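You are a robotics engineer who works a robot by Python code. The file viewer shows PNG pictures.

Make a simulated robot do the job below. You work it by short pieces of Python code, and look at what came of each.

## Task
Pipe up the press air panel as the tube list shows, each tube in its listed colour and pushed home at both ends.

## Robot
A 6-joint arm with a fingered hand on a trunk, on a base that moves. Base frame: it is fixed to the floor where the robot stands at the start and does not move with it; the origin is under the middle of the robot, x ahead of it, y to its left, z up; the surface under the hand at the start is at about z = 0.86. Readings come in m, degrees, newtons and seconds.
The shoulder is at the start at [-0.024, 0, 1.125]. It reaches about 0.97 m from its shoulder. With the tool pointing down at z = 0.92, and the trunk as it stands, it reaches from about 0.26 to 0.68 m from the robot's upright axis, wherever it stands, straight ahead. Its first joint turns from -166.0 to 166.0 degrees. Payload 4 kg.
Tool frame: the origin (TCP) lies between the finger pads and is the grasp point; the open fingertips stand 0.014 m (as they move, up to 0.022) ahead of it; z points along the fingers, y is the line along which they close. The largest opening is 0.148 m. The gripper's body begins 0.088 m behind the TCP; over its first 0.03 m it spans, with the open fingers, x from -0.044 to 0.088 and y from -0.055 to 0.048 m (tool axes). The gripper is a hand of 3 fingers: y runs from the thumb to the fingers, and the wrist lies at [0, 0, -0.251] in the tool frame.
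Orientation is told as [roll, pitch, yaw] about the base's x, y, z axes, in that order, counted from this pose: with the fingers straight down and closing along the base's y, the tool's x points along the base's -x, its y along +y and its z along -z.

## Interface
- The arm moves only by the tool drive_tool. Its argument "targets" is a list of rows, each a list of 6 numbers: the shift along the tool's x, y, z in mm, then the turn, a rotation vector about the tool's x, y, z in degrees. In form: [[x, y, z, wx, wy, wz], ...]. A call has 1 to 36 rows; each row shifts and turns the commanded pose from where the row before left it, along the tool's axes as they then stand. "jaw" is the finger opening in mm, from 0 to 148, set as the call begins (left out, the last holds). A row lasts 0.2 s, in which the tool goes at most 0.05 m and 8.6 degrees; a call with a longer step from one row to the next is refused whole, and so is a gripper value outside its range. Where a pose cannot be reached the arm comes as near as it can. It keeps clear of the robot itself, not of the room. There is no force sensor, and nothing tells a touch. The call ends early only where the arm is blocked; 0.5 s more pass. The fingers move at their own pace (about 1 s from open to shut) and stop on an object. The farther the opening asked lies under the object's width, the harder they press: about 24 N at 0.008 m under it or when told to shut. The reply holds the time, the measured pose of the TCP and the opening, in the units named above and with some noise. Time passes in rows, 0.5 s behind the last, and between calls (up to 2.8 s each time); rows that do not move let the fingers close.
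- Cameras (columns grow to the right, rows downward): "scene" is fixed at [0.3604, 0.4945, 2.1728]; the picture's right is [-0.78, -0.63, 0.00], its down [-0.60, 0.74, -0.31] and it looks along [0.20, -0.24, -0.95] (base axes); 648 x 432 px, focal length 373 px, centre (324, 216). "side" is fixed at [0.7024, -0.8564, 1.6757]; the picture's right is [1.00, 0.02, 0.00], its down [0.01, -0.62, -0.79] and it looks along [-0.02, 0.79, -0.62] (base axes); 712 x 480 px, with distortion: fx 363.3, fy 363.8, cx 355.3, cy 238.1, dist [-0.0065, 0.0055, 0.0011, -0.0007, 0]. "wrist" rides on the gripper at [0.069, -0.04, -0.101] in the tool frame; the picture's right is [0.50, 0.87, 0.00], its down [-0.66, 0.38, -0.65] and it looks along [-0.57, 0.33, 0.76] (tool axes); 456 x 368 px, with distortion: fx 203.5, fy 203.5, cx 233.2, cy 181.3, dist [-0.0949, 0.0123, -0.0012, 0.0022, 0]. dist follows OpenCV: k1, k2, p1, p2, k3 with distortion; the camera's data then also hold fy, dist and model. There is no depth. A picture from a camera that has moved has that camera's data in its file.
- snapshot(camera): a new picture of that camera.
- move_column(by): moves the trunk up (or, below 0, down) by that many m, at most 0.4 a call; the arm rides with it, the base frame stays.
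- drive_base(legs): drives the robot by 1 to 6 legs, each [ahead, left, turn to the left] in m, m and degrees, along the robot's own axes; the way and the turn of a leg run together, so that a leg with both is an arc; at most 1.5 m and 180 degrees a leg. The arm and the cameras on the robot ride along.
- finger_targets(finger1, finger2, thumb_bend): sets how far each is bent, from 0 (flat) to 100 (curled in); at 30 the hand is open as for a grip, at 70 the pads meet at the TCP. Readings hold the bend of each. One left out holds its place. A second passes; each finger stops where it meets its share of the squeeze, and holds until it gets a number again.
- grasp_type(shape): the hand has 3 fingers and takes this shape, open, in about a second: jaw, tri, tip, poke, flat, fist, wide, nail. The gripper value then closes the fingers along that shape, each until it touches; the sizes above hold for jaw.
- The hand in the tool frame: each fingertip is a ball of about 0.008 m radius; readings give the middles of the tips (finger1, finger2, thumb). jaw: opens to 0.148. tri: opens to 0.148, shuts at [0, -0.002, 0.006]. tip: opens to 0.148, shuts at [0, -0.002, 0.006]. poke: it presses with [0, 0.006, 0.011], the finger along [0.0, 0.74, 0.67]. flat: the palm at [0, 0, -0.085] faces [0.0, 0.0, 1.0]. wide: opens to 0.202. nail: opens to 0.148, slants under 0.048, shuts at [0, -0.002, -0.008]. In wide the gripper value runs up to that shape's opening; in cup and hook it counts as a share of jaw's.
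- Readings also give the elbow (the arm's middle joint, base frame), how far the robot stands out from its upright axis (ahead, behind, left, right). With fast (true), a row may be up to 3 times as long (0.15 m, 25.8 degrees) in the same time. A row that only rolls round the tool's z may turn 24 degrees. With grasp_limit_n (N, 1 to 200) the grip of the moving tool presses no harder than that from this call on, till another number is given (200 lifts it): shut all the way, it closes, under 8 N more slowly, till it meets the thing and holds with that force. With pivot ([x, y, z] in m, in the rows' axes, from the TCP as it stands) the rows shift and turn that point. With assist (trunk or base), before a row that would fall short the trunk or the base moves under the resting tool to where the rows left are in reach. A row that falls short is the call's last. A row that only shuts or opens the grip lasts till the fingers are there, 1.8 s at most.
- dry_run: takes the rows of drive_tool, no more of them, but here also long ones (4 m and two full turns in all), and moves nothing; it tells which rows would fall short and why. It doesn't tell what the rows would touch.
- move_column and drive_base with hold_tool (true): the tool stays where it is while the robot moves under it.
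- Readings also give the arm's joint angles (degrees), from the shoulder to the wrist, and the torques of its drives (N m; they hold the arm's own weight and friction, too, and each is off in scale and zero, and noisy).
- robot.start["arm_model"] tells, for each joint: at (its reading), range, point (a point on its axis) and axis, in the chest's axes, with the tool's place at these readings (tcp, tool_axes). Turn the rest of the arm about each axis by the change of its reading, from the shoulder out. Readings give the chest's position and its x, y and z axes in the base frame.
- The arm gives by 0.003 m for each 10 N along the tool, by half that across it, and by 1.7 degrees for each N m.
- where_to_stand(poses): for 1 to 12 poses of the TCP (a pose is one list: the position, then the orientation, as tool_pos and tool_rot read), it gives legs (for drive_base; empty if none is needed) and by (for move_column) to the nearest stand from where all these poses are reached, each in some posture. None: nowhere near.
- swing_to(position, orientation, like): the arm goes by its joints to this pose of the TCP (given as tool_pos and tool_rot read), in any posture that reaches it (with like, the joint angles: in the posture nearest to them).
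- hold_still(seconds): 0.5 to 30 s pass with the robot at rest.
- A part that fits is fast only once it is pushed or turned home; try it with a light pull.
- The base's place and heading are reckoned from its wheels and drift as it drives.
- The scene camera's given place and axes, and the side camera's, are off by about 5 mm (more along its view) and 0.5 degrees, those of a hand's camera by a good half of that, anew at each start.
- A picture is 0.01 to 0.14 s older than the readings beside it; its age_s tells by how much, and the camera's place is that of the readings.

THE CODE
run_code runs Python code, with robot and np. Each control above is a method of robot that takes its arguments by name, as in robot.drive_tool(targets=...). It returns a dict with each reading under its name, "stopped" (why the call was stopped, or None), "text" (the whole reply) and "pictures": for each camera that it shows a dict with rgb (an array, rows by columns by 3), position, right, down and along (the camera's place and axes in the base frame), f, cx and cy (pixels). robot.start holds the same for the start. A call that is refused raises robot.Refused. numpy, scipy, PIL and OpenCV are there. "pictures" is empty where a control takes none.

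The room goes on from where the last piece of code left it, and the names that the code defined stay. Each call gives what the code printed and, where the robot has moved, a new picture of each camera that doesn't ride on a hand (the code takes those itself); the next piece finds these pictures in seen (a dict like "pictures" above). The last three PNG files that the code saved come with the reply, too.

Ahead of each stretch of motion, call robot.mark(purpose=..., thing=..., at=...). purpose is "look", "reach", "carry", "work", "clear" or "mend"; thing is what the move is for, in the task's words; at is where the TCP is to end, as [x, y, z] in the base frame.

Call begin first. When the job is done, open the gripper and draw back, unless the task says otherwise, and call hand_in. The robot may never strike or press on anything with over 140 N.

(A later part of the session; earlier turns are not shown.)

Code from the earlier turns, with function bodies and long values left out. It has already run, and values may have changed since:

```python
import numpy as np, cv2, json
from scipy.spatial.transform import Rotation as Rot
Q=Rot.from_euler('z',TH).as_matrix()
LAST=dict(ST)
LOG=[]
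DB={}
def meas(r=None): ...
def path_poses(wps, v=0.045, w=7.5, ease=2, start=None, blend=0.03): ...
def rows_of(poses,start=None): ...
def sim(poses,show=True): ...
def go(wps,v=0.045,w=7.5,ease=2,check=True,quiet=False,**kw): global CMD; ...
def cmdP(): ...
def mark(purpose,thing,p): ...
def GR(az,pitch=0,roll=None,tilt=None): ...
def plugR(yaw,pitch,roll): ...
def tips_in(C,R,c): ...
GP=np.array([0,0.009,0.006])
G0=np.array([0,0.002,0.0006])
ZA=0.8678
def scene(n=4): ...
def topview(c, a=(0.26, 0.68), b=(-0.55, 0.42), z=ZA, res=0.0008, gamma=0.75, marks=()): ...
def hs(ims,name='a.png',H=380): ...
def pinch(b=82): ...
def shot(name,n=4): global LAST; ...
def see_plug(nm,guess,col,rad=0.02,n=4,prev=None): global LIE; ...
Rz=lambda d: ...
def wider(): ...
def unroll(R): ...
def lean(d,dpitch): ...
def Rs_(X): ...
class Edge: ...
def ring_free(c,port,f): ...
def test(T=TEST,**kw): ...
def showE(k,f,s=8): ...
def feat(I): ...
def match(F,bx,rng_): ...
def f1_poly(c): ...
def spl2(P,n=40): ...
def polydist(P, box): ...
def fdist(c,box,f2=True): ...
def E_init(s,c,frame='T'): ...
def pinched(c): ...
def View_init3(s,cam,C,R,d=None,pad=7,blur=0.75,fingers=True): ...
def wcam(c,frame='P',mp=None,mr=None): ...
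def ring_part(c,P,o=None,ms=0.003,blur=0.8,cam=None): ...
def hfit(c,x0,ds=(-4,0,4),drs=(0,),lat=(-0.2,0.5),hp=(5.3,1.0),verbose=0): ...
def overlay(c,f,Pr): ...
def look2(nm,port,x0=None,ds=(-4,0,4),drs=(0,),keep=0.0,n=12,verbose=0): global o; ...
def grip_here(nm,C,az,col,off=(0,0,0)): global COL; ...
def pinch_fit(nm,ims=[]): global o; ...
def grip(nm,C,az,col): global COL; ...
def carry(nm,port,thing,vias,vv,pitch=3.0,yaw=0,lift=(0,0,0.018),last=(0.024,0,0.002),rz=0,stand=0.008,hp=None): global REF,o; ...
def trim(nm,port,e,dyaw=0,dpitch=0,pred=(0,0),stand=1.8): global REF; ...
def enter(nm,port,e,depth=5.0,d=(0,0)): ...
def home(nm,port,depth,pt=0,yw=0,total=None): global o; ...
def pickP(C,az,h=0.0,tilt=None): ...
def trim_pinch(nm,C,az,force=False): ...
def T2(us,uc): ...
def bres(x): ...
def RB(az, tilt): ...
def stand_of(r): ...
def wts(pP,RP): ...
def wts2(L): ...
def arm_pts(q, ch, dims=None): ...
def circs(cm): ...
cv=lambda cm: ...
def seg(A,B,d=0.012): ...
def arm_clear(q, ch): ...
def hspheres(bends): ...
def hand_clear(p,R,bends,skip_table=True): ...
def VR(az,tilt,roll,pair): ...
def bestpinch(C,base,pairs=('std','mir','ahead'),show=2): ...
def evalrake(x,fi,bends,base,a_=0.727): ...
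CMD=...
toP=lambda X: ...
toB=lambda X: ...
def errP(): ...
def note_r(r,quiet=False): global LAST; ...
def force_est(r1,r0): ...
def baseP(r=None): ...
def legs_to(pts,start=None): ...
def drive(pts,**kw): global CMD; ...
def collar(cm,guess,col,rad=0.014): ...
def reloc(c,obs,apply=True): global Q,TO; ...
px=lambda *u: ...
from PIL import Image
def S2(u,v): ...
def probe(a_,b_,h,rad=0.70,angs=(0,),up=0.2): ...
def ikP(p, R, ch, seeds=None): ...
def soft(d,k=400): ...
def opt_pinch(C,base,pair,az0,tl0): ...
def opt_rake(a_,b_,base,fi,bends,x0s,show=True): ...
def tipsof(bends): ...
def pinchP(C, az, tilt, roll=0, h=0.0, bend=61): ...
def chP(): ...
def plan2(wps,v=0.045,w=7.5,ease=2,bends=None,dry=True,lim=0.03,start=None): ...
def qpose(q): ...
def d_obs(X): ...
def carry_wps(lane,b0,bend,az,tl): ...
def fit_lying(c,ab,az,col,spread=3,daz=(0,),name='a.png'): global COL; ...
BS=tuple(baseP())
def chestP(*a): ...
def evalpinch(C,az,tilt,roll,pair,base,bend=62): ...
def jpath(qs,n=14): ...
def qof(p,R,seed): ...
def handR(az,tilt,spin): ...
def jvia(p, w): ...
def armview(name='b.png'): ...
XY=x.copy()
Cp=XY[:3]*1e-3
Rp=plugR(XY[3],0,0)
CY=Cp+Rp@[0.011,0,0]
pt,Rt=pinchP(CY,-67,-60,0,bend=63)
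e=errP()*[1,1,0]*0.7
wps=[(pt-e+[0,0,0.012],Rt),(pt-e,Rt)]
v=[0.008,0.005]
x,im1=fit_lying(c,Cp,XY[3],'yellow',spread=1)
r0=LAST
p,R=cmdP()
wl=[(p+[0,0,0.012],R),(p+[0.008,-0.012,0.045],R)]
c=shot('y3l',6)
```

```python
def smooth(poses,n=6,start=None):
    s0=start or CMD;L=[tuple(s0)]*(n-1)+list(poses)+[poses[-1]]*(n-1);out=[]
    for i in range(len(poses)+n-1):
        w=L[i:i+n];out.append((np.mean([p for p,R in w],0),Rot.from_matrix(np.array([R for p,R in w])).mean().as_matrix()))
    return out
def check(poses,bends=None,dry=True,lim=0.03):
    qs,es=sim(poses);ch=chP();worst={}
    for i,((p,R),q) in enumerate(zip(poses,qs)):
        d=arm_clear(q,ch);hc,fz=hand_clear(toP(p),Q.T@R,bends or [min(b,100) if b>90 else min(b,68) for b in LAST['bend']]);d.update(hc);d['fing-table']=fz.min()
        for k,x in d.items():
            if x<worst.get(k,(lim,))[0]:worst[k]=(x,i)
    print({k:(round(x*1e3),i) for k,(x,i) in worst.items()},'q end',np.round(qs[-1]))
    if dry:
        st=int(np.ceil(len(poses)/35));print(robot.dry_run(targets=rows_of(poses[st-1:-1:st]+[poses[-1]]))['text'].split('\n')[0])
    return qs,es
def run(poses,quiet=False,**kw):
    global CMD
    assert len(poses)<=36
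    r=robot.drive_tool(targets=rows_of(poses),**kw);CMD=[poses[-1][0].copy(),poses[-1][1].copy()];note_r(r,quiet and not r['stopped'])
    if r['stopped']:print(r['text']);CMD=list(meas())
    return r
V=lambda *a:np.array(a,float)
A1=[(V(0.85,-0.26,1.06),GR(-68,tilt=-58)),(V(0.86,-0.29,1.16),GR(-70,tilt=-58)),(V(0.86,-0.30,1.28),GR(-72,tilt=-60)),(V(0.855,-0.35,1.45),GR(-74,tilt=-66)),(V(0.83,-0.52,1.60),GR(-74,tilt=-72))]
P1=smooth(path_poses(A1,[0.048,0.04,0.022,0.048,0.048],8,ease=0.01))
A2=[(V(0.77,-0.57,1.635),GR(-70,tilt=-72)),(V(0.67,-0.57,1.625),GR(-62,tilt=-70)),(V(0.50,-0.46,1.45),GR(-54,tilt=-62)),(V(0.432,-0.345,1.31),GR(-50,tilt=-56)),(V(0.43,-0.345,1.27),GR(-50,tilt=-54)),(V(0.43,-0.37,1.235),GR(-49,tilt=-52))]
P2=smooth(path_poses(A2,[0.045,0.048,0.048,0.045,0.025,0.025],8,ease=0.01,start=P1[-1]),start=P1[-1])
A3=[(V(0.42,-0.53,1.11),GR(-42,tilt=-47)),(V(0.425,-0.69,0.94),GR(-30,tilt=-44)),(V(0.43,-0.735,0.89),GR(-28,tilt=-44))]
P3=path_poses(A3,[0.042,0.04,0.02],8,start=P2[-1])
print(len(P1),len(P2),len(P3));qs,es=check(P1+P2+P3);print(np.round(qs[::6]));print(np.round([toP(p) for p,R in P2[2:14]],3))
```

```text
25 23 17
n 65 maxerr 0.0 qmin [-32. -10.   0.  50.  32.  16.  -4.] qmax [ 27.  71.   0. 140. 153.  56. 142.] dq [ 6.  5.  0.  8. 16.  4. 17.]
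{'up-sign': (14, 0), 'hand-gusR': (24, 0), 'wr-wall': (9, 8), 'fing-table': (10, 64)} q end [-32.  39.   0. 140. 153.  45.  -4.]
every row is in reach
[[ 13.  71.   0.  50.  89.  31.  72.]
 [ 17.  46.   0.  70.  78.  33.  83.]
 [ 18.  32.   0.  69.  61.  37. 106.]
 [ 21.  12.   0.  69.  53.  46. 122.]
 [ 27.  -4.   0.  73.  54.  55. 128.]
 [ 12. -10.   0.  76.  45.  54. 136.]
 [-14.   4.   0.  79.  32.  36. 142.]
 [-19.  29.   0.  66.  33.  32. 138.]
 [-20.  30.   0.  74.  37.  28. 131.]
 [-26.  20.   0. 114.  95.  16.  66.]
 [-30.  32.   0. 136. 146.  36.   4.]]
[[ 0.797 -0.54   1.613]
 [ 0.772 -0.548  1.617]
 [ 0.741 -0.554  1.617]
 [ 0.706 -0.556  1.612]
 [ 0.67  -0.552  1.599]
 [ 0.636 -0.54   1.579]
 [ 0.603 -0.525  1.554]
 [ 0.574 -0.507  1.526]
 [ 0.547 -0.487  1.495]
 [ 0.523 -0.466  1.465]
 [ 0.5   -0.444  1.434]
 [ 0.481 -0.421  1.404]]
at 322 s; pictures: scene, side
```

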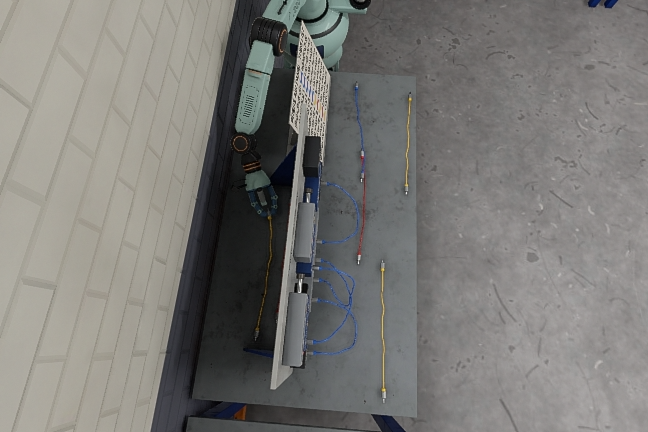

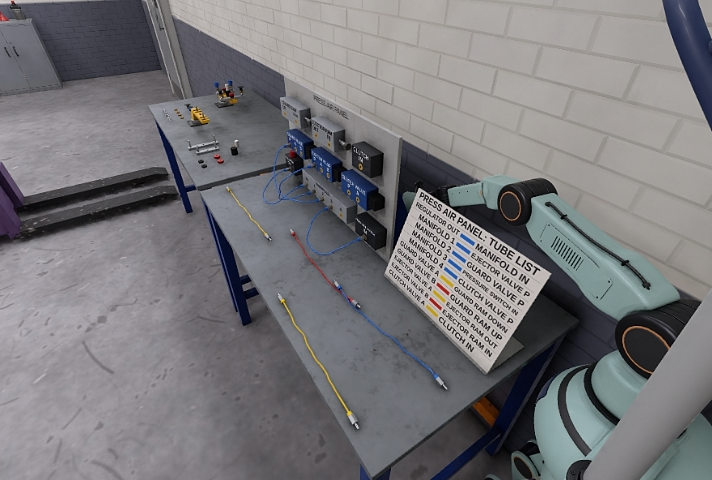

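```python
A1=[(V(0.85,-0.26,1.06),GR(-75,tilt=-56)),(V(0.86,-0.29,1.16),GR(-80,tilt=-56)),(V(0.86,-0.30,1.28),GR(-82,tilt=-58)),(V(0.855,-0.35,1.45),GR(-83,tilt=-64)),(V(0.83,-0.52,1.60),GR(-83,tilt=-70))]
P1=smooth(path_poses(A1,[0.048,0.04,0.022,0.048,0.048],8,ease=0.01))
A2=[(V(0.77,-0.57,1.64),GR(-79,tilt=-70)),(V(0.67,-0.57,1.63),GR(-70,tilt=-68)),(V(0.49,-0.46,1.45),GR(-60,tilt=-60)),(V(0.422,-0.345,1.32),GR(-58,tilt=-55)),(V(0.42,-0.345,1.275),GR(-58,tilt=-53)),(V(0.42,-0.37,1.24),GR(-57,tilt=-50))]
P2=smooth(path_poses(A2,[0.045,0.048,0.048,0.045,0.025,0.025],8,ease=0.01,start=P1[-1]),start=P1[-1])
A3=[(V(0.412,-0.53,1.11),GR(-52,tilt=-38)),(V(0.412,-0.69,0.94),GR(-46,tilt=-27)),(V(0.415,-0.735,0.89),GR(-45,tilt=-26))]
P3=path_poses(A3,[0.042,0.04,0.02],8,start=P2[-1])
print(len(P1),len(P2),len(P3));qs,es=check(P1+P2+P3);print(np.round(qs[::6]))
if es.max()<0.001 and qs[:,6].max()<168:
    run(P1);print(LAST['fingertips'])
    if abs(LAST['fingertips'][0][0]-LAST['fingertips'][1][0])>0.024:run(P2);print(LAST['fingertips'])
```

```text
25 23 17
n 65 maxerr 0.0 qmin [-44. -11.   0.  50.   9. -13.  71.] qmax [ 21.  71.   0. 131.  90.  50. 169.] dq [6. 6. 0. 7. 6. 3. 7.]
{'up-sign': (13, 0), 'hand-gusR': (24, 0), 'fing-table': (11, 64)} q end [-44.  33.   0. 131.   9. -13. 169.]
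every row is in reach
[[ 13.  71.   0.  50.  90.  31.  71.]
 [ 14.  43.   0.  73.  77.  24.  89.]
 [ 15.  29.   0.  72.  49.  27. 122.]
 [ 17.   9.   0.  71.  38.  38. 139.]
 [ 21.  -6.   0.  74.  39.  47. 143.]
 [  5. -11.   0.  74.  27.  49. 153.]
 [-19.   4.   0.  78.  14.  34. 162.]
 [-23.  29.   0.  65.  14.  30. 161.]
 [-24.  30.   0.  72.  15.  26. 159.]
 [-32.  21.   0. 107.  12.  13. 161.]
 [-41.  29.   0. 127.  11.  -5. 165.]]
at 322 s; pictures: scene, side
```

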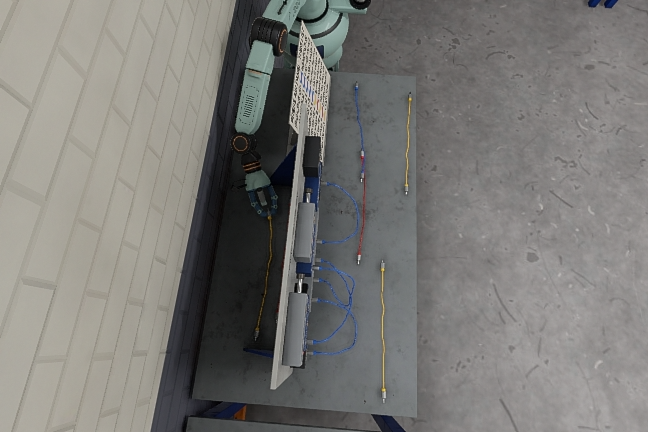

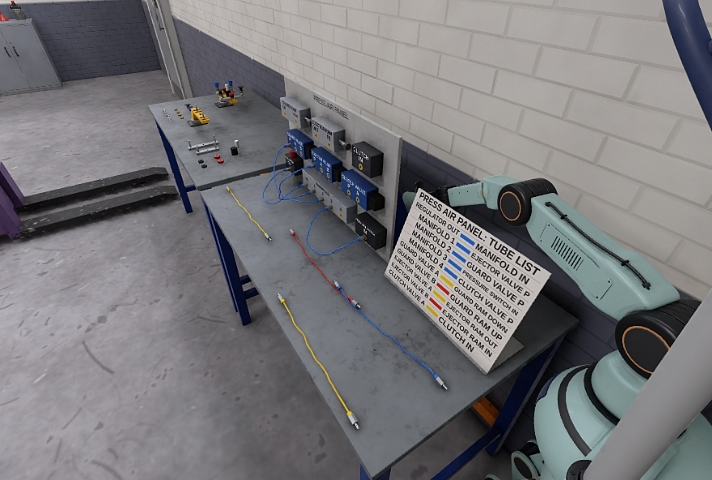

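```python
run(P1);print(LAST['fingertips'])
if abs(LAST['fingertips'][0][0]-LAST['fingertips'][1][0])>0.024:run(P2);print(LAST['fingertips'])
```

```text
t 327.5 stop None P [ 0.8309 -0.5201  1.6006] err [ 0.9 -0.1  0.6] q [21.3, -6.1, 0.0, 73.5, 38.1, 47.4, 143.1]
[[0.0077, 0.0051, 0.0063], [-0.01, 0.0047, 0.0055], [0.0005, 0.0272, -0.0398]]
at 327 s; pictures: scene, side
```

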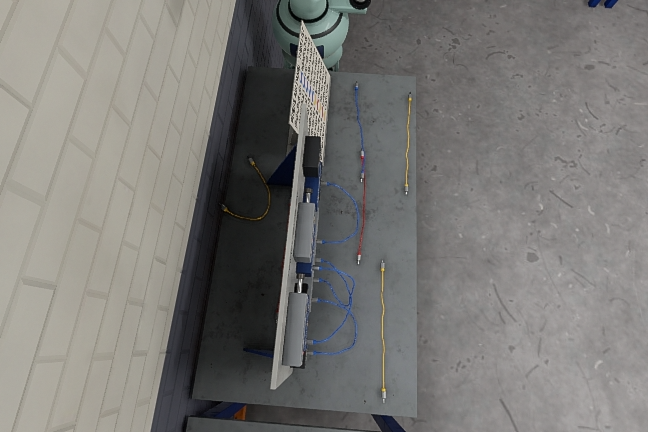

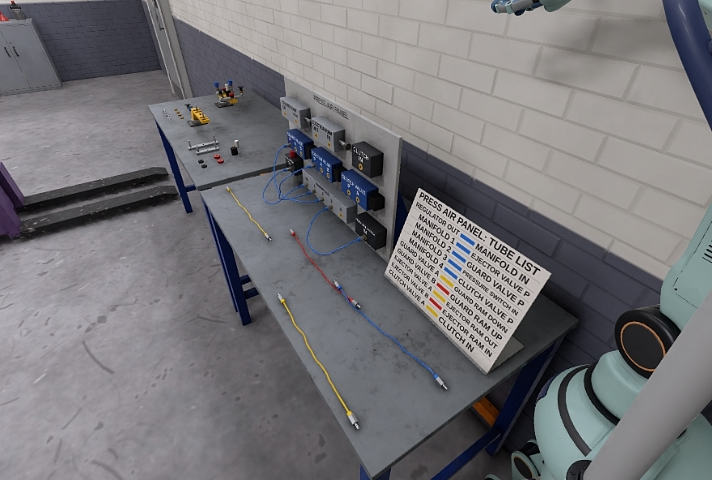

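```python
sc=scene(8);Image.fromarray(topview(sc,a=(0.70,1.03),b=(-0.62,0.2),res=0.0006,gamma=0.55)).save('a.png')
c=shot('y3lost',4);Image.fromarray((255*(c['rgb']/255.)**0.7).astype(np.uint8)).resize((912,736),Image.LANCZOS).save('b.png')
```

```text
at 327 s; pictures: a.png, b.png
```

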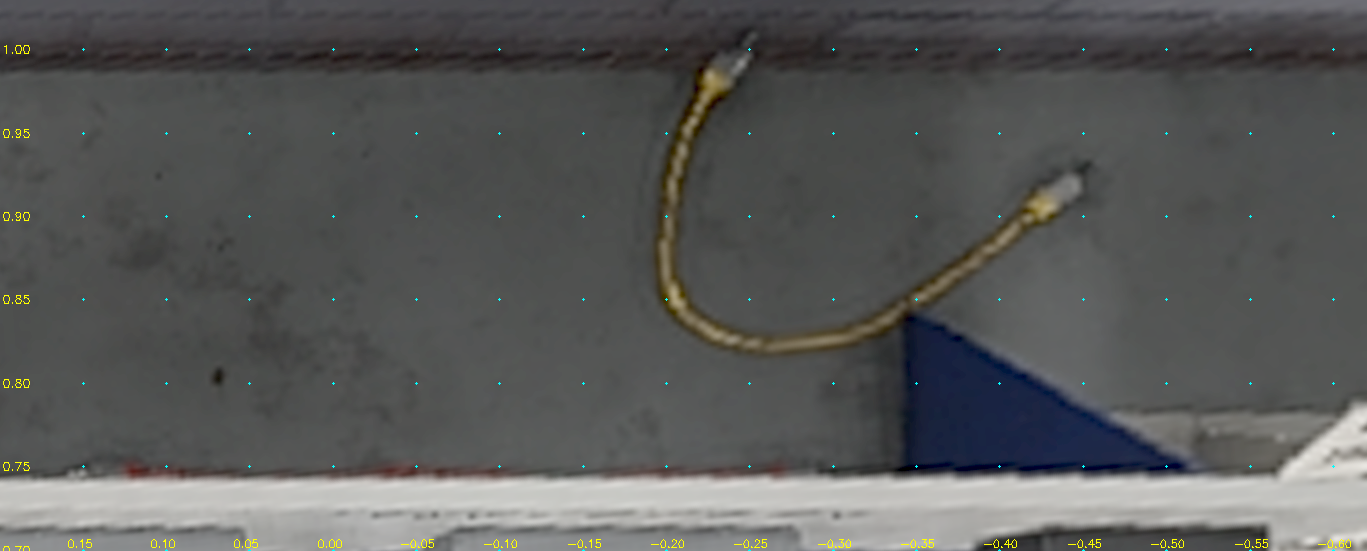

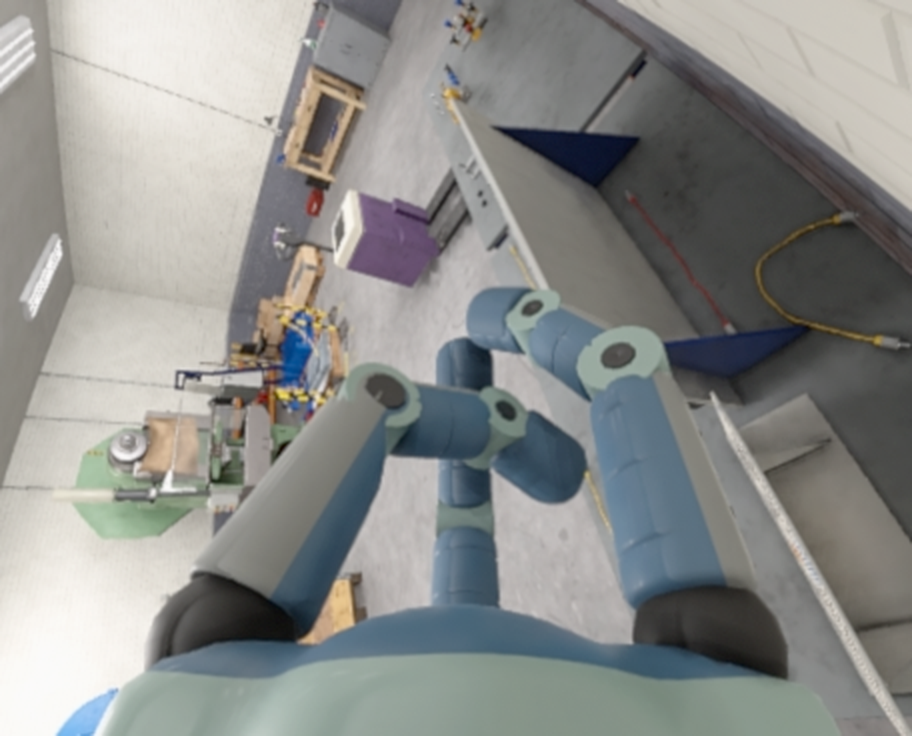

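```python
print(GP,G0)
CA=V(0.908,-0.431,ZA);azA=-54
def stdpose(C,az,tilt,x=0.0013,z=0.002,h=0,daz=0):
    return pinchP(np.array([C[0],C[1],ZA])+Rz(az)@[x,0,z],az+daz,tilt,0,h)
for tl in(4,8,12,15,18):
    for da in(0,10):
        m,d,q=evalpinch(CA+[0,0,0.002],azA+da,tl,0,'std',BS);print(tl,da,{k:round(v*1e3) for k,v in d.items() if v<0.04},np.round(q))
ph,Rh=stdpose(CA,azA,11,h=0.025)
wps=[(V(0.88,-0.47,1.30),GR(-70,tilt=-38)),(V(0.905,-0.445,1.02),GR(-58,tilt=-3)),(ph+[0,0,0.02],Rh),(ph,Rh)];v=[0.048,0.048,0.045,0.022]
poses,qs=plan2(wps,v,8.3)
```

```text
[0.    0.009 0.006] [0.     0.002  0.0006]
4 0 {'up-sign': 24, 'knuckle': 38} [ 12.  65.   0.  50.  -2.  63. 133.]
4 10 {'up-sign': 27, 'knuckle': 38} [ 12.  64.   0.  52.  -3.  62. 124.]
8 0 {'up-sign': 13, 'reach': 32, 'knuckle': 39} [ 11.  68.   0.  44.  -5.  69. 135.]
8 10 {'up-sign': 18, 'reach': 38, 'knuckle': 39} [ 10.  66.   0.  48.  -6.  66. 126.]
12 0 {'up-sign': 1, 'reach': 20, 'knuckle': 39} [ 10.  72.   0.  36.  -8.  76. 137.]
12 10 {'up-sign': 7, 'reach': 28, 'knuckle': 39} [  9.  69.   0.  42. -10.  71. 128.]
15 0 {'up-sign': -2, 'fore-sign': 28, 'reach': 10, 'knuckle': 39} [  9.  77.   0.  27. -10.  83. 137.]
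15 10 {'up-sign': -3, 'fore-sign': 38, 'reach': 21, 'knuckle': 39} [  8.  72.   0.  37. -12.  76. 129.]
18 0 {'up-sign': -8, 'fore-sign': 23, 'hand-gusR': 40, 'reach': -18, 'knuckle': 39} [  8.  84.   0.  13. -12.  92. 136.]
18 10 {'up-sign': -7, 'fore-sign': 20, 'hand-gusR': 35, 'fing-gusR': 38, 'reach': 13, 'knuckle': 39} [  7.  76.   0.  30. -14.  81. 130.]
n 18 maxerr 0.0 qmin [ 10.  -6.   0.  39.  -7.  48. 125.] qmax [ 23.  69.   0.  82.  40.  76. 141.] dq [ 2.  8.  0. 10.  5.  5.  4.]
{'wr-wall': (8, 7), 'hand-wall': (27, 7), 'up-sign': (11, 17), 'fing-table': (25, 17)} q end [ 10.  69.   0.  39.  -7.  76. 136.]
every row is in reach
fingertips at the last pose, as now bent (base frame): [[1.014, 0.179, 0.893], [1.008, 0.164, 0.893], [1.024, 0.167, 0.942]]
at 327 s; pictures: scene, side
```

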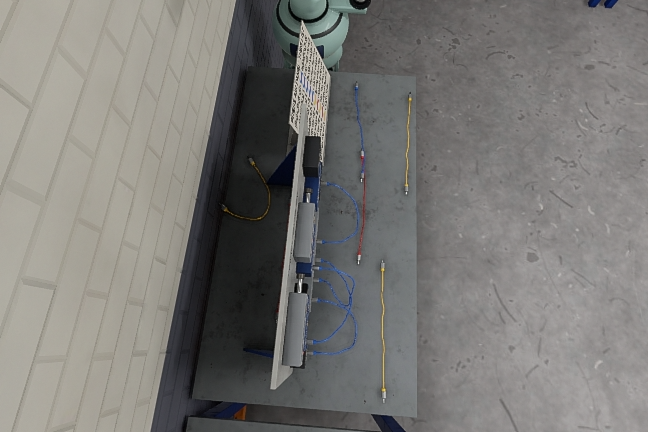

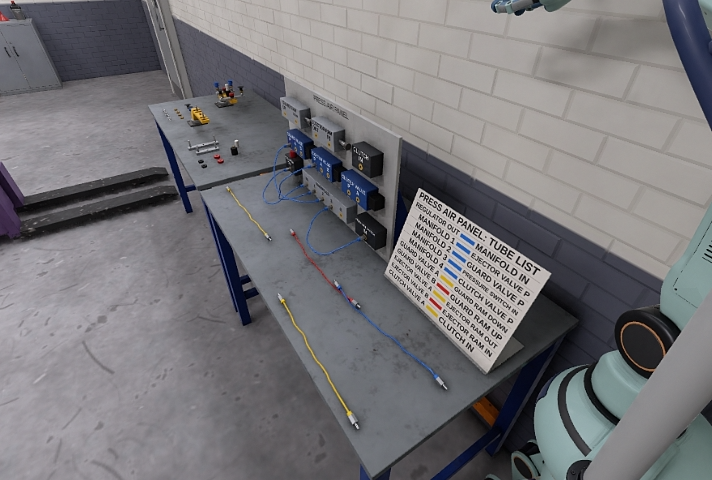

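```python
ph,Rh=stdpose(CA,azA,8,h=0.024,daz=4)
wps=[(V(0.86,-0.47,1.30),GR(-76,tilt=-38)),(V(0.895,-0.445,1.02),GR(-58,tilt=-3)),(ph+[0,0,0.02],Rh),(ph,Rh)];v=[0.048,0.048,0.045,0.022]
poses,qs=plan2(wps,v,8.3,bends=[61,61,100])
mark('mend','yellow tube (fallen back behind the panel)',stdpose(CA,azA,8,daz=4)[0])
note_r(robot.finger_targets(finger1=61,finger2=61),True)
go(wps,v,8.3)
COL='yellow';C,az,im=see_plug('y3a',CA[:2]-0.004*np.array([np.cos(np.radians(azA)),np.sin(np.radians(azA))]),'yellow',0.025);hs([im,(255*(DB['y3a']['rgb']/255.)**0.7).astype(np.uint8)],H=600)
```

```text
n 18 maxerr 0.0 qmin [ 11.  -6.   0.  46.  -6.  47. 131.] qmax [ 21.  65.   0.  85.  39.  70. 142.] dq [1. 7. 0. 8. 4. 3. 2.]
{'up-sign': (22, 17), 'fing-table': (25, 17)} q end [ 11.  65.   0.  46.  -6.  70. 131.]
every row is in reach
fingertips at the last pose, as now bent (base frame): [[1.014, 0.179, 0.892], [1.008, 0.163, 0.892], [1.026, 0.166, 0.941]]
t 332.5 stop None P [ 0.8995 -0.4206  0.8963] err [-0.9  1.4 -1.7] q [10.6, 66.0, 0.0, 44.7, -5.6, 70.5, 131.5]
y3a lie [ 910.2 -427.4  867.6  -49.6    1.1   22.1] cost 0.66 tips [[0.2, 16.9, 24.4], [1.0, -25.6, 24.9]] err [-1.   1.4 -1.2]
at 333 s; pictures: scene, side, a.png
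```

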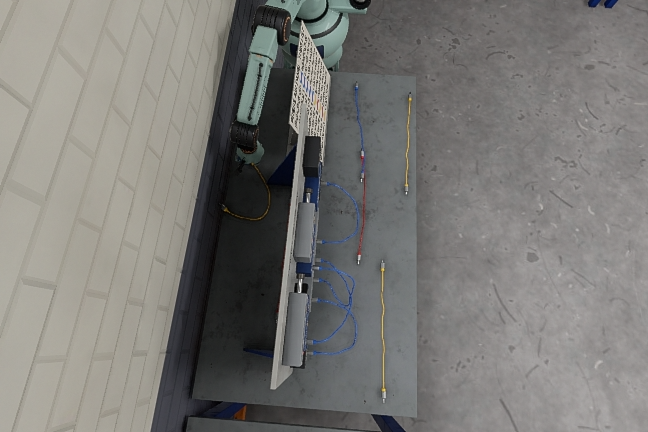

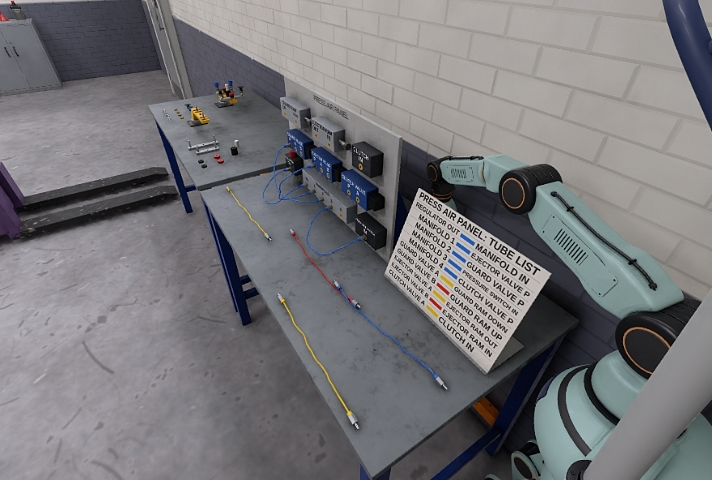

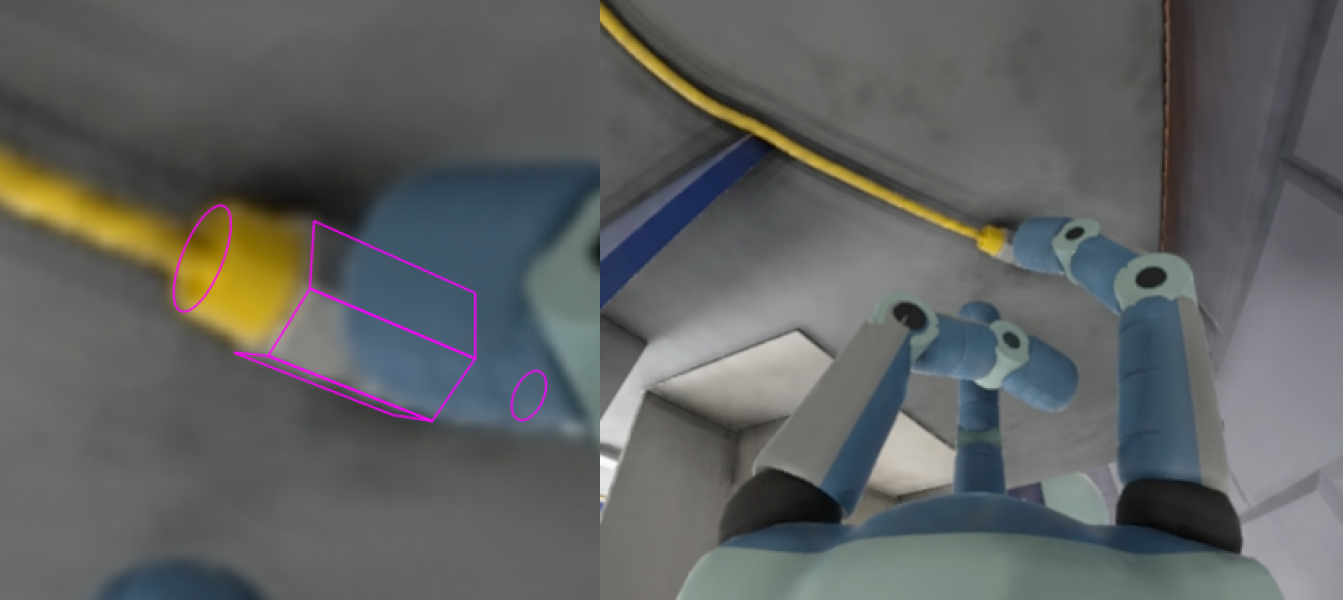

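```python
pt,Rt=stdpose(C,az,8,x=0.0015,z=0.0022);e=errP()*[1,1,0]*0.6
wps=[(pt-e+[0,0,0.008],Rt),(pt-e,Rt)];v=[0.012,0.006]
plan2(wps,v,6,ease=1,dry=False);go(wps,v,6,ease=1)
C2,az2,im=see_plug('y3b',C[:2]-0.004*np.array([np.cos(np.radians(az)),np.sin(np.radians(az))]),'yellow',prev=LIE);hs([im,(255*(DB['y3b']['rgb']/255.)**0.7).astype(np.uint8)],H=600)
```

```text
n 4 maxerr 0.0 qmin [ 11.  66.   0.  44.  -6.  69. 131.] qmax [ 11.  68.   0.  46.  -6.  69. 131.] dq [0. 1. 0. 1. 0. 1. 0.]
{'up-sign': (13, 3), 'fing-table': (1, 3)} q end [ 11.  68.   0.  44.  -6.  69. 131.]
t 333.7 stop None P [ 0.9029 -0.4199  0.8741] err [-0.4 -0.7 -0.1] q [10.8, 68.8, 0.0, 42.9, -5.7, 69.4, 130.9]
y3b lie [ 909.8 -428.4  867.9  -48.2    0.7   21.6] cost 0.52 tips [[0.7, 21.4, 1.3], [0.9, -21.1, 1.8]] err [-0.9  0.  -0.4]
at 334 s; pictures: scene, side, a.png
```

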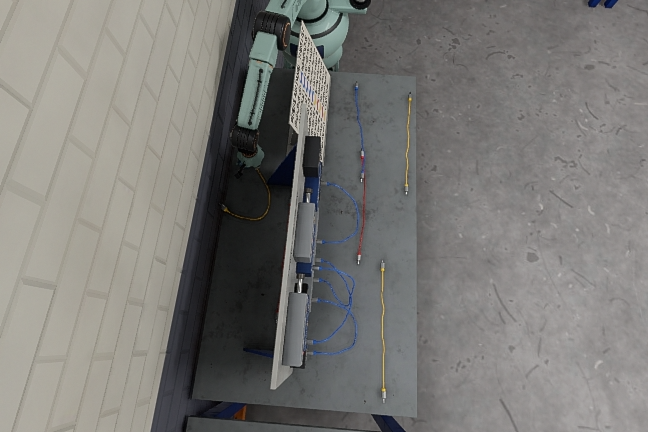

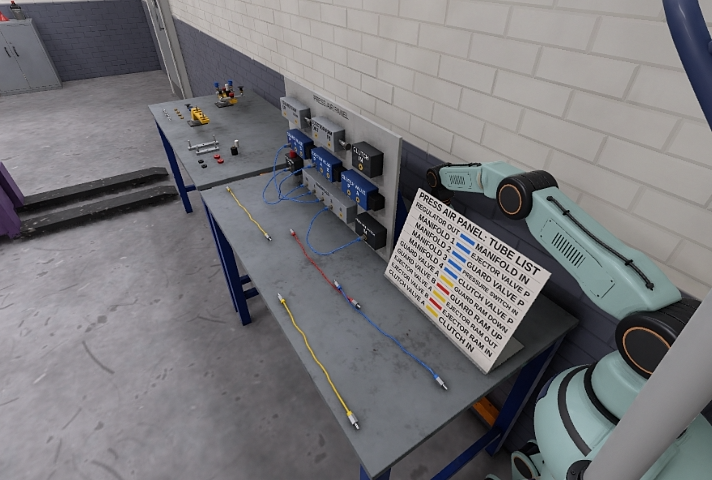

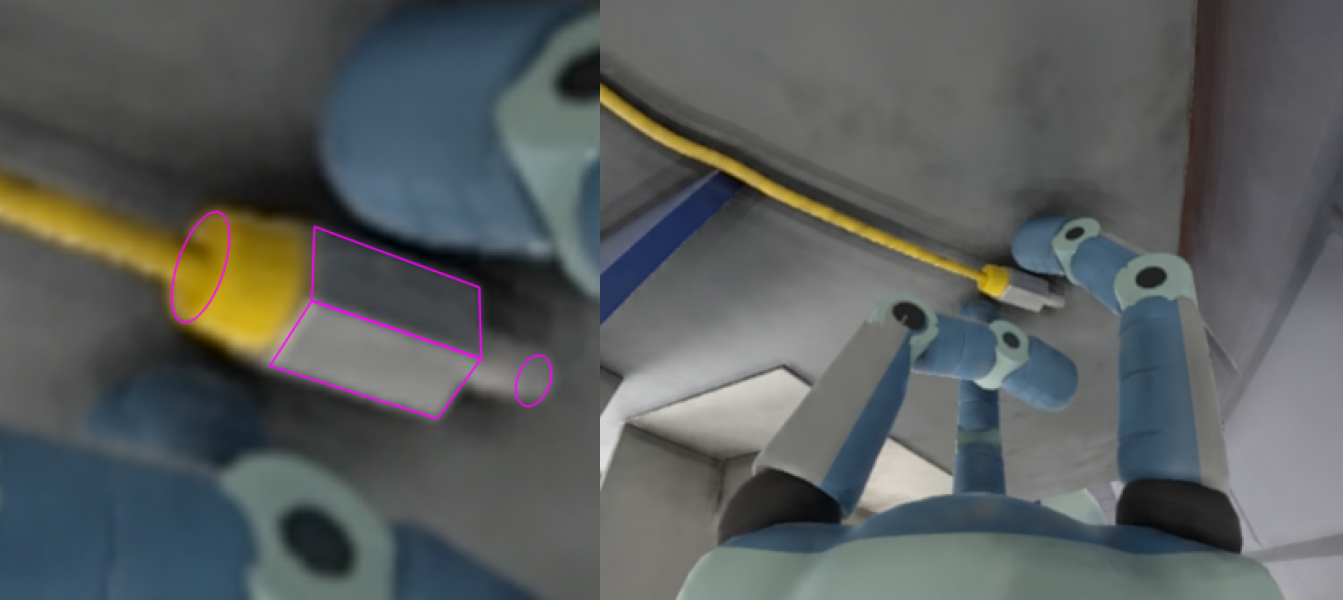

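```python
t=pinch(85);c=shot('y3ph',10)
g=(np.mean(LAST['fingertips'][:2],0)-G0)@GR(0).T*1e3
o,sp=hfit(c,[g[0]+5.5,0.2,g[2]-5,0,15,LIE[5]-4],ds=(-3,1,5),drs=(-12,0,10),verbose=3)
print('pinch at',np.round((np.mean(LAST['fingertips'][:2],0)-o[3])@unroll(o[4])*1e3,1),np.round(o[1],1))
hs([overlay(c,o,np.array([0,0,5.])),(255*(c['rgb']/255.)**0.7).astype(np.uint8)[110:220,180:310]],H=600)
```

```text
pinch [[-2.6, -5.1, -8.5], [-5.7, 5.4, 1.6]] [79.0, 71.0, 100.0] dz -0.4
  0.140 [ 2.2 -2.  -1.1 -1.1 15.4 -3.2]
  0.153 [ 2.4 -1.8 -1.1  0.3 16.1 -2.6]
  0.158 [ 2.7 -1.8 -0.9 -0.3 18.4  2. ]
pinch at [-4.3 -2.2  5.4] [ 2.2 -2.  -1.1 -1.1 15.4 -3.2]
at 335 s; pictures: scene, side
```

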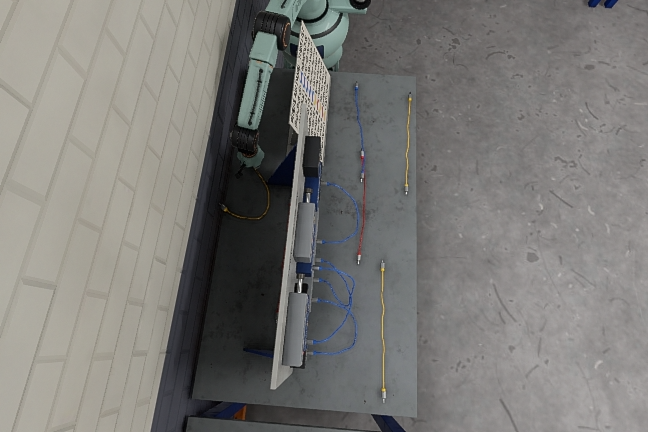

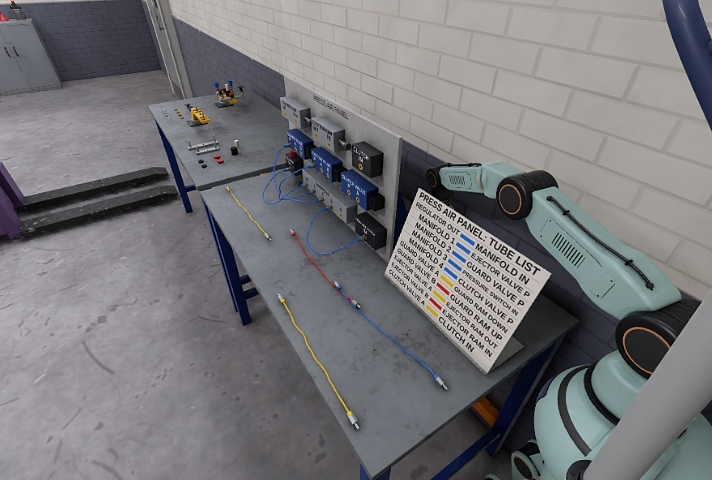

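View /a.png

```text
The path /a.png does not exist. Please provide a valid path.
```

```python
Image.fromarray((255*(c['rgb']/255.)**0.7).astype(np.uint8)[100:230,170:320]).resize((1050,910),Image.LANCZOS).save('c.png')
for L in LOG:
    if L['bend'][0]>65 and L['bend'][0]<99 and (not globals().get('_pb') or _pb[0]<66):print(L['time'],np.round(np.array(L['fingertips'][:2])*1e3,1).tolist(),L['bend'])
    _pb=L['bend']
```

```text
13.7 [[8.4, 5.4, 6.4], [-6.8, 5.4, 5.9]] [69.0, 70.0, 70.0]
27.0 [[13.1, -0.3, 9.8], [-13.7, 4.4, 10.0]] [66.0, 65.0, 100.0]
35.2 [[12.8, 2.6, 2.8], [-12.3, 2.6, 2.4]] [69.0, 70.0, 100.0]
52.6 [[11.3, 2.1, 0.6], [-9.5, 1.8, 0.4]] [71.0, 71.0, 100.0]
72.7 [[5.4, -4.6, -2.5], [-13.0, 7.3, 2.9]] [74.0, 67.0, 100.0]
86.6 [[7.6, -3.0, -1.2], [-11.1, 7.1, 3.8]] [73.0, 68.0, 100.0]
90.6 [[12.9, 2.9, 1.1], [-13.0, 3.2, 2.1]] [70.0, 69.0, 100.0]
96.0 [[9.8, 4.7, 3.8], [-8.6, 3.2, 5.0]] [69.0, 70.0, 100.0]
116.7 [[11.1, 2.3, 0.7], [-13.2, 2.6, 2.1]] [70.0, 69.0, 100.0]
134.3 [[9.8, 2.1, 0.1], [-10.6, 2.3, -0.6]] [71.0, 71.0, 100.0]
151.7 [[11.3, 1.4, -0.4], [-11.1, 1.6, 1.1]] [71.0, 71.0, 100.0]
169.0 [[9.4, 1.9, 0.9], [-10.7, 1.9, -0.1]] [71.0, 71.0, 100.0]
200.6 [[11.6, 0.5, 1.2], [-10.4, 2.3, -0.5]] [71.0, 71.0, 100.0]
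219.3 [[10.5, 1.5, 0.0], [-10.7, 1.1, 0.3]] [71.0, 71.0, 100.0]
235.6 [[10.2, 1.4, 0.9], [-11.1, 2.5, 1.2]] [71.0, 71.0, 100.0]
276.7 [[12.0, 1.5, 0.9], [-13.5, 4.8, 1.8]] [70.0, 69.0, 100.0]
312.2 [[9.5, 5.7, 6.2], [10.0, -4.4, -10.6]] [68.0, 82.0, 100.0]
319.6 [[14.2, 7.4, 4.9], [-16.2, 7.8, 6.2]] [66.0, 65.0, 99.0]
334.9 [[-2.6, -5.1, -8.5], [-5.7, 5.4, 1.6]] [79.0, 71.0, 100.0]
at 335 s; pictures: c.png
```

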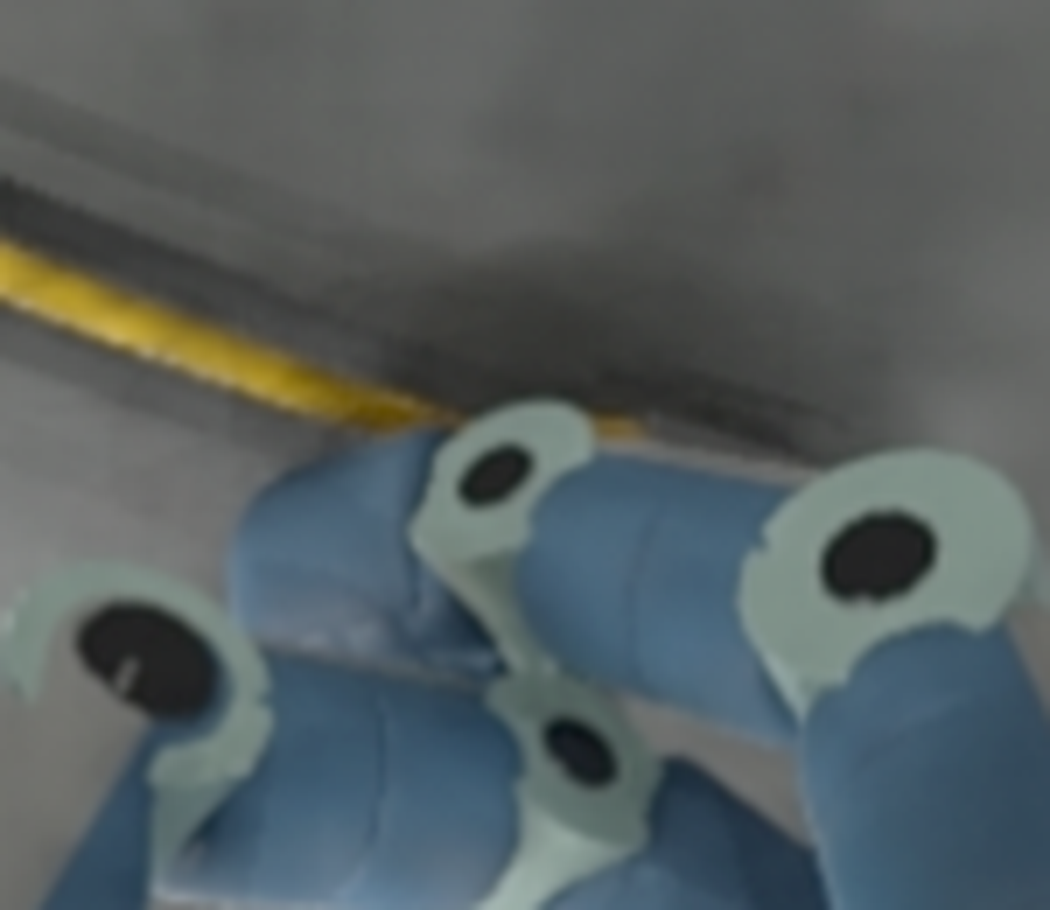

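```python
import linecache,re
ks=sorted([k for k in linecache.cache if re.match(r'code\d+$',k)],key=lambda k:int(k[4:]))
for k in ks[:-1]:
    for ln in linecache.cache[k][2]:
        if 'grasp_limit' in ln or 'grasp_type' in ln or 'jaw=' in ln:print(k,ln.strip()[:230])
print(len(ks))
for L in LOG[:40]:print(L['time'],L['shape'],L['bend'],L['opening'],np.round(np.array(L['fingertips'])*1e3).tolist())
```

```text
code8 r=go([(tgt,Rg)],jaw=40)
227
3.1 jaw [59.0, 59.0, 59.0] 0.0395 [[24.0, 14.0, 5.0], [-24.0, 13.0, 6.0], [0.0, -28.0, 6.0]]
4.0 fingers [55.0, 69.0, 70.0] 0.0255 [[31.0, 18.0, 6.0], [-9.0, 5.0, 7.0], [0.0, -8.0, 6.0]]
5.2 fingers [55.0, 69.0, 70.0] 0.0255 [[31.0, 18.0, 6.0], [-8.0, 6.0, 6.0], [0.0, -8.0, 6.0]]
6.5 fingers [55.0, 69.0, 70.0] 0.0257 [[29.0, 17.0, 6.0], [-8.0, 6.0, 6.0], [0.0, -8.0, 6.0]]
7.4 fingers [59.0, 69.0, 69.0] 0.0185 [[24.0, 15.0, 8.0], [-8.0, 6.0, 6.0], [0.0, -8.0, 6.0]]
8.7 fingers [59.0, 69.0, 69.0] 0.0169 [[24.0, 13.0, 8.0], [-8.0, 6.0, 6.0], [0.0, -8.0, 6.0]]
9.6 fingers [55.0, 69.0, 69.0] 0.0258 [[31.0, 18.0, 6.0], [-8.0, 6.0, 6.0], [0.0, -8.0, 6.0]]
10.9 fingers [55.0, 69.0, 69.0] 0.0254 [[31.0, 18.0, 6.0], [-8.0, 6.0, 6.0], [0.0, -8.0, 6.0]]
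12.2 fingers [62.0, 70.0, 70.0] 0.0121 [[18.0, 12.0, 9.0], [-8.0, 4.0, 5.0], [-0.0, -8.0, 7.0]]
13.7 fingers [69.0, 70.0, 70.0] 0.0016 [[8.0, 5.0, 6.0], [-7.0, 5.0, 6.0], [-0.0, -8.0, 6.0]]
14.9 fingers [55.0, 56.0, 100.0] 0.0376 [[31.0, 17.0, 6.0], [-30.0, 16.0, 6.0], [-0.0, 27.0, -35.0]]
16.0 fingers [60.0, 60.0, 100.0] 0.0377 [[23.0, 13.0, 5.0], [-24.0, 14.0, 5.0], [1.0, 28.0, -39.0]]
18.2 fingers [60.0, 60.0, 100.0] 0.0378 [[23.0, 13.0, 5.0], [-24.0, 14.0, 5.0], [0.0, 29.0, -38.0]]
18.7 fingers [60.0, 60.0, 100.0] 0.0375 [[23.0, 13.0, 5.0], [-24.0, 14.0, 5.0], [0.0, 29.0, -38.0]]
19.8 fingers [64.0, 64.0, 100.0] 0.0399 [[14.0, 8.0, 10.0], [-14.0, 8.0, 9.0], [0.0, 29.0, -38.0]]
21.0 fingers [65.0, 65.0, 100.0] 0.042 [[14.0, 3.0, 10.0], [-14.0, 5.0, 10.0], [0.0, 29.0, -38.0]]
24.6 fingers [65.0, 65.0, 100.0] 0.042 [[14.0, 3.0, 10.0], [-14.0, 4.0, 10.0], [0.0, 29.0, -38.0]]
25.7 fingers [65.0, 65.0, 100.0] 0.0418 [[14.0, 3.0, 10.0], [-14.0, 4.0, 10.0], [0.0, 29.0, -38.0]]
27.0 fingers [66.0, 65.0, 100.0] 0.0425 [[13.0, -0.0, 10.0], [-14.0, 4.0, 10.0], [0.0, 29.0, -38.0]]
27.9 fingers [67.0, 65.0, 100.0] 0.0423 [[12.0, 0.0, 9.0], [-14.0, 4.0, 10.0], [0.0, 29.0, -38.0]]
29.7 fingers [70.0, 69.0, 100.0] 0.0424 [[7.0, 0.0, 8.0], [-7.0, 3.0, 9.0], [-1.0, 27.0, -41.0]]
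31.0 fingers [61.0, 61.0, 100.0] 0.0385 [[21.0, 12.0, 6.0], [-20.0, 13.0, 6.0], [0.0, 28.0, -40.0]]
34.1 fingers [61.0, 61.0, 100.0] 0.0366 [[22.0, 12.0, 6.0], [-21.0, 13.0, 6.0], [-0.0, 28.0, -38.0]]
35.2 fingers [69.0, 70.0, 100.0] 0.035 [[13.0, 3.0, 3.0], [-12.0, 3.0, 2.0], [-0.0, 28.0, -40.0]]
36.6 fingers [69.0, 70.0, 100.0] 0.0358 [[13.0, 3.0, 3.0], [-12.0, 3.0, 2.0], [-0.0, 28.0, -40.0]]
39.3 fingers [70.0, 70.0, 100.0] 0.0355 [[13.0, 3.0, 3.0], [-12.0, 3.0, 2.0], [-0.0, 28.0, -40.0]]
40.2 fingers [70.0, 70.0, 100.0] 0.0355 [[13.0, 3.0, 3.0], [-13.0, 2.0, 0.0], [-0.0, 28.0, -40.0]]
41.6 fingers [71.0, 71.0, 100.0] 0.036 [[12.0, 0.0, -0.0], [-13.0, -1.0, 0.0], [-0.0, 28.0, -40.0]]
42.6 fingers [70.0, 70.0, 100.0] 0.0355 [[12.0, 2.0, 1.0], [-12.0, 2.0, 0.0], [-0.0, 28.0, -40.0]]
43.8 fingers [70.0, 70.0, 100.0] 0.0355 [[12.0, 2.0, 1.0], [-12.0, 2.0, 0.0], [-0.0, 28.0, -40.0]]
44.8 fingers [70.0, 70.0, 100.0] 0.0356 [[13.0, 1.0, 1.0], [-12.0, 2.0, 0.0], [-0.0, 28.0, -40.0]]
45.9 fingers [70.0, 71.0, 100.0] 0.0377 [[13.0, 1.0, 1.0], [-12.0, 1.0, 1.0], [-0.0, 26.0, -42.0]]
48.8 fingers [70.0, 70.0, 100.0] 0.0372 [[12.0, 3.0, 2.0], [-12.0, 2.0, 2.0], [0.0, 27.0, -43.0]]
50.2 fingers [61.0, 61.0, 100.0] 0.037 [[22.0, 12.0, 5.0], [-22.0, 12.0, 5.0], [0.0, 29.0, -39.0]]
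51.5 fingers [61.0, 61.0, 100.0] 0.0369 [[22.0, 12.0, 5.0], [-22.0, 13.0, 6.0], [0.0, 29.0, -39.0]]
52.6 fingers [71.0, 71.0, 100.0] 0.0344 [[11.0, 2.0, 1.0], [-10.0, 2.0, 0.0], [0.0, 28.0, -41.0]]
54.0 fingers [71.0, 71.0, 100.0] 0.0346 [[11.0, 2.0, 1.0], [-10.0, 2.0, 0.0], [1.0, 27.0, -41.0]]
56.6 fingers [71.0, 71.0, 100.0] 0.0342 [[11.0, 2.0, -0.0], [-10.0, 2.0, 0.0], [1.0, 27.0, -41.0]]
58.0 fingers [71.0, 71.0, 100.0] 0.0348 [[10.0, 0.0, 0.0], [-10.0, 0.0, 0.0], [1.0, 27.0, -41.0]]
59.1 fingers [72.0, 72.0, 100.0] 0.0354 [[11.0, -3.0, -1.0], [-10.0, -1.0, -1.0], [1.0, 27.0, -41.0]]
at 335 s; pictures: none, as the robot has not moved
```

```python
p,R=cmdP();mark('mend','yellow tube (fallen back behind the panel)',[0.915,-0.437,0.865])
wps=[(p+[0,0,0.015],R),(V(0.905,-0.435,0.915),GR(-35,tilt=2))];plan2(wps,[0.012,0.02],6,ease=1,dry=False,bends=[30,30,30]);go(wps,[0.012,0.02],6,ease=1)
c=shot('y3c0',3);i0=(255*(c['rgb']/255.)**0.7).astype(np.uint8)
r=note_r(robot.grasp_type(shape='nail'));print(r['fingertips'],r['opening'])
c=shot('y3c',6);hs([i0,(255*(c['rgb']/255.)**0.7).astype(np.uint8)],H=600)
```

```text
n 5 maxerr 0.0 qmin [ 11.  57.   0.  44.  -6.  60. 112.] qmax [ 13.  68.   0.  60.  -1.  69. 131.] dq [1. 4. 0. 6. 2. 4. 7.]
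{'up-sign': (15, 0), 'fing-gusR': (-2, 0), 'fing-wall': (17, 0), 'fing-table': (-6, 0)} q end [ 13.  57.   0.  60.  -1.  60. 112.]
t 336.7 stop None P [ 0.9049 -0.4331  0.914 ] err [-0.1  1.9 -1. ] q [12.9, 57.2, 0.0, 59.8, -0.9, 59.4, 112.5]
t 337.6 stop None P [ 0.9048 -0.4332  0.9138] err [-0.2  1.8 -1.2] q [12.9, 57.3, 0.0, 59.7, -1.0, 59.5, 112.5]
[[0.0678, 0.0395, 0.0071], [-0.0678, 0.0396, 0.0068], [-0.0005, -0.0769, 0.0085]] 0.1427
at 338 s; pictures: scene, side, a.png
```

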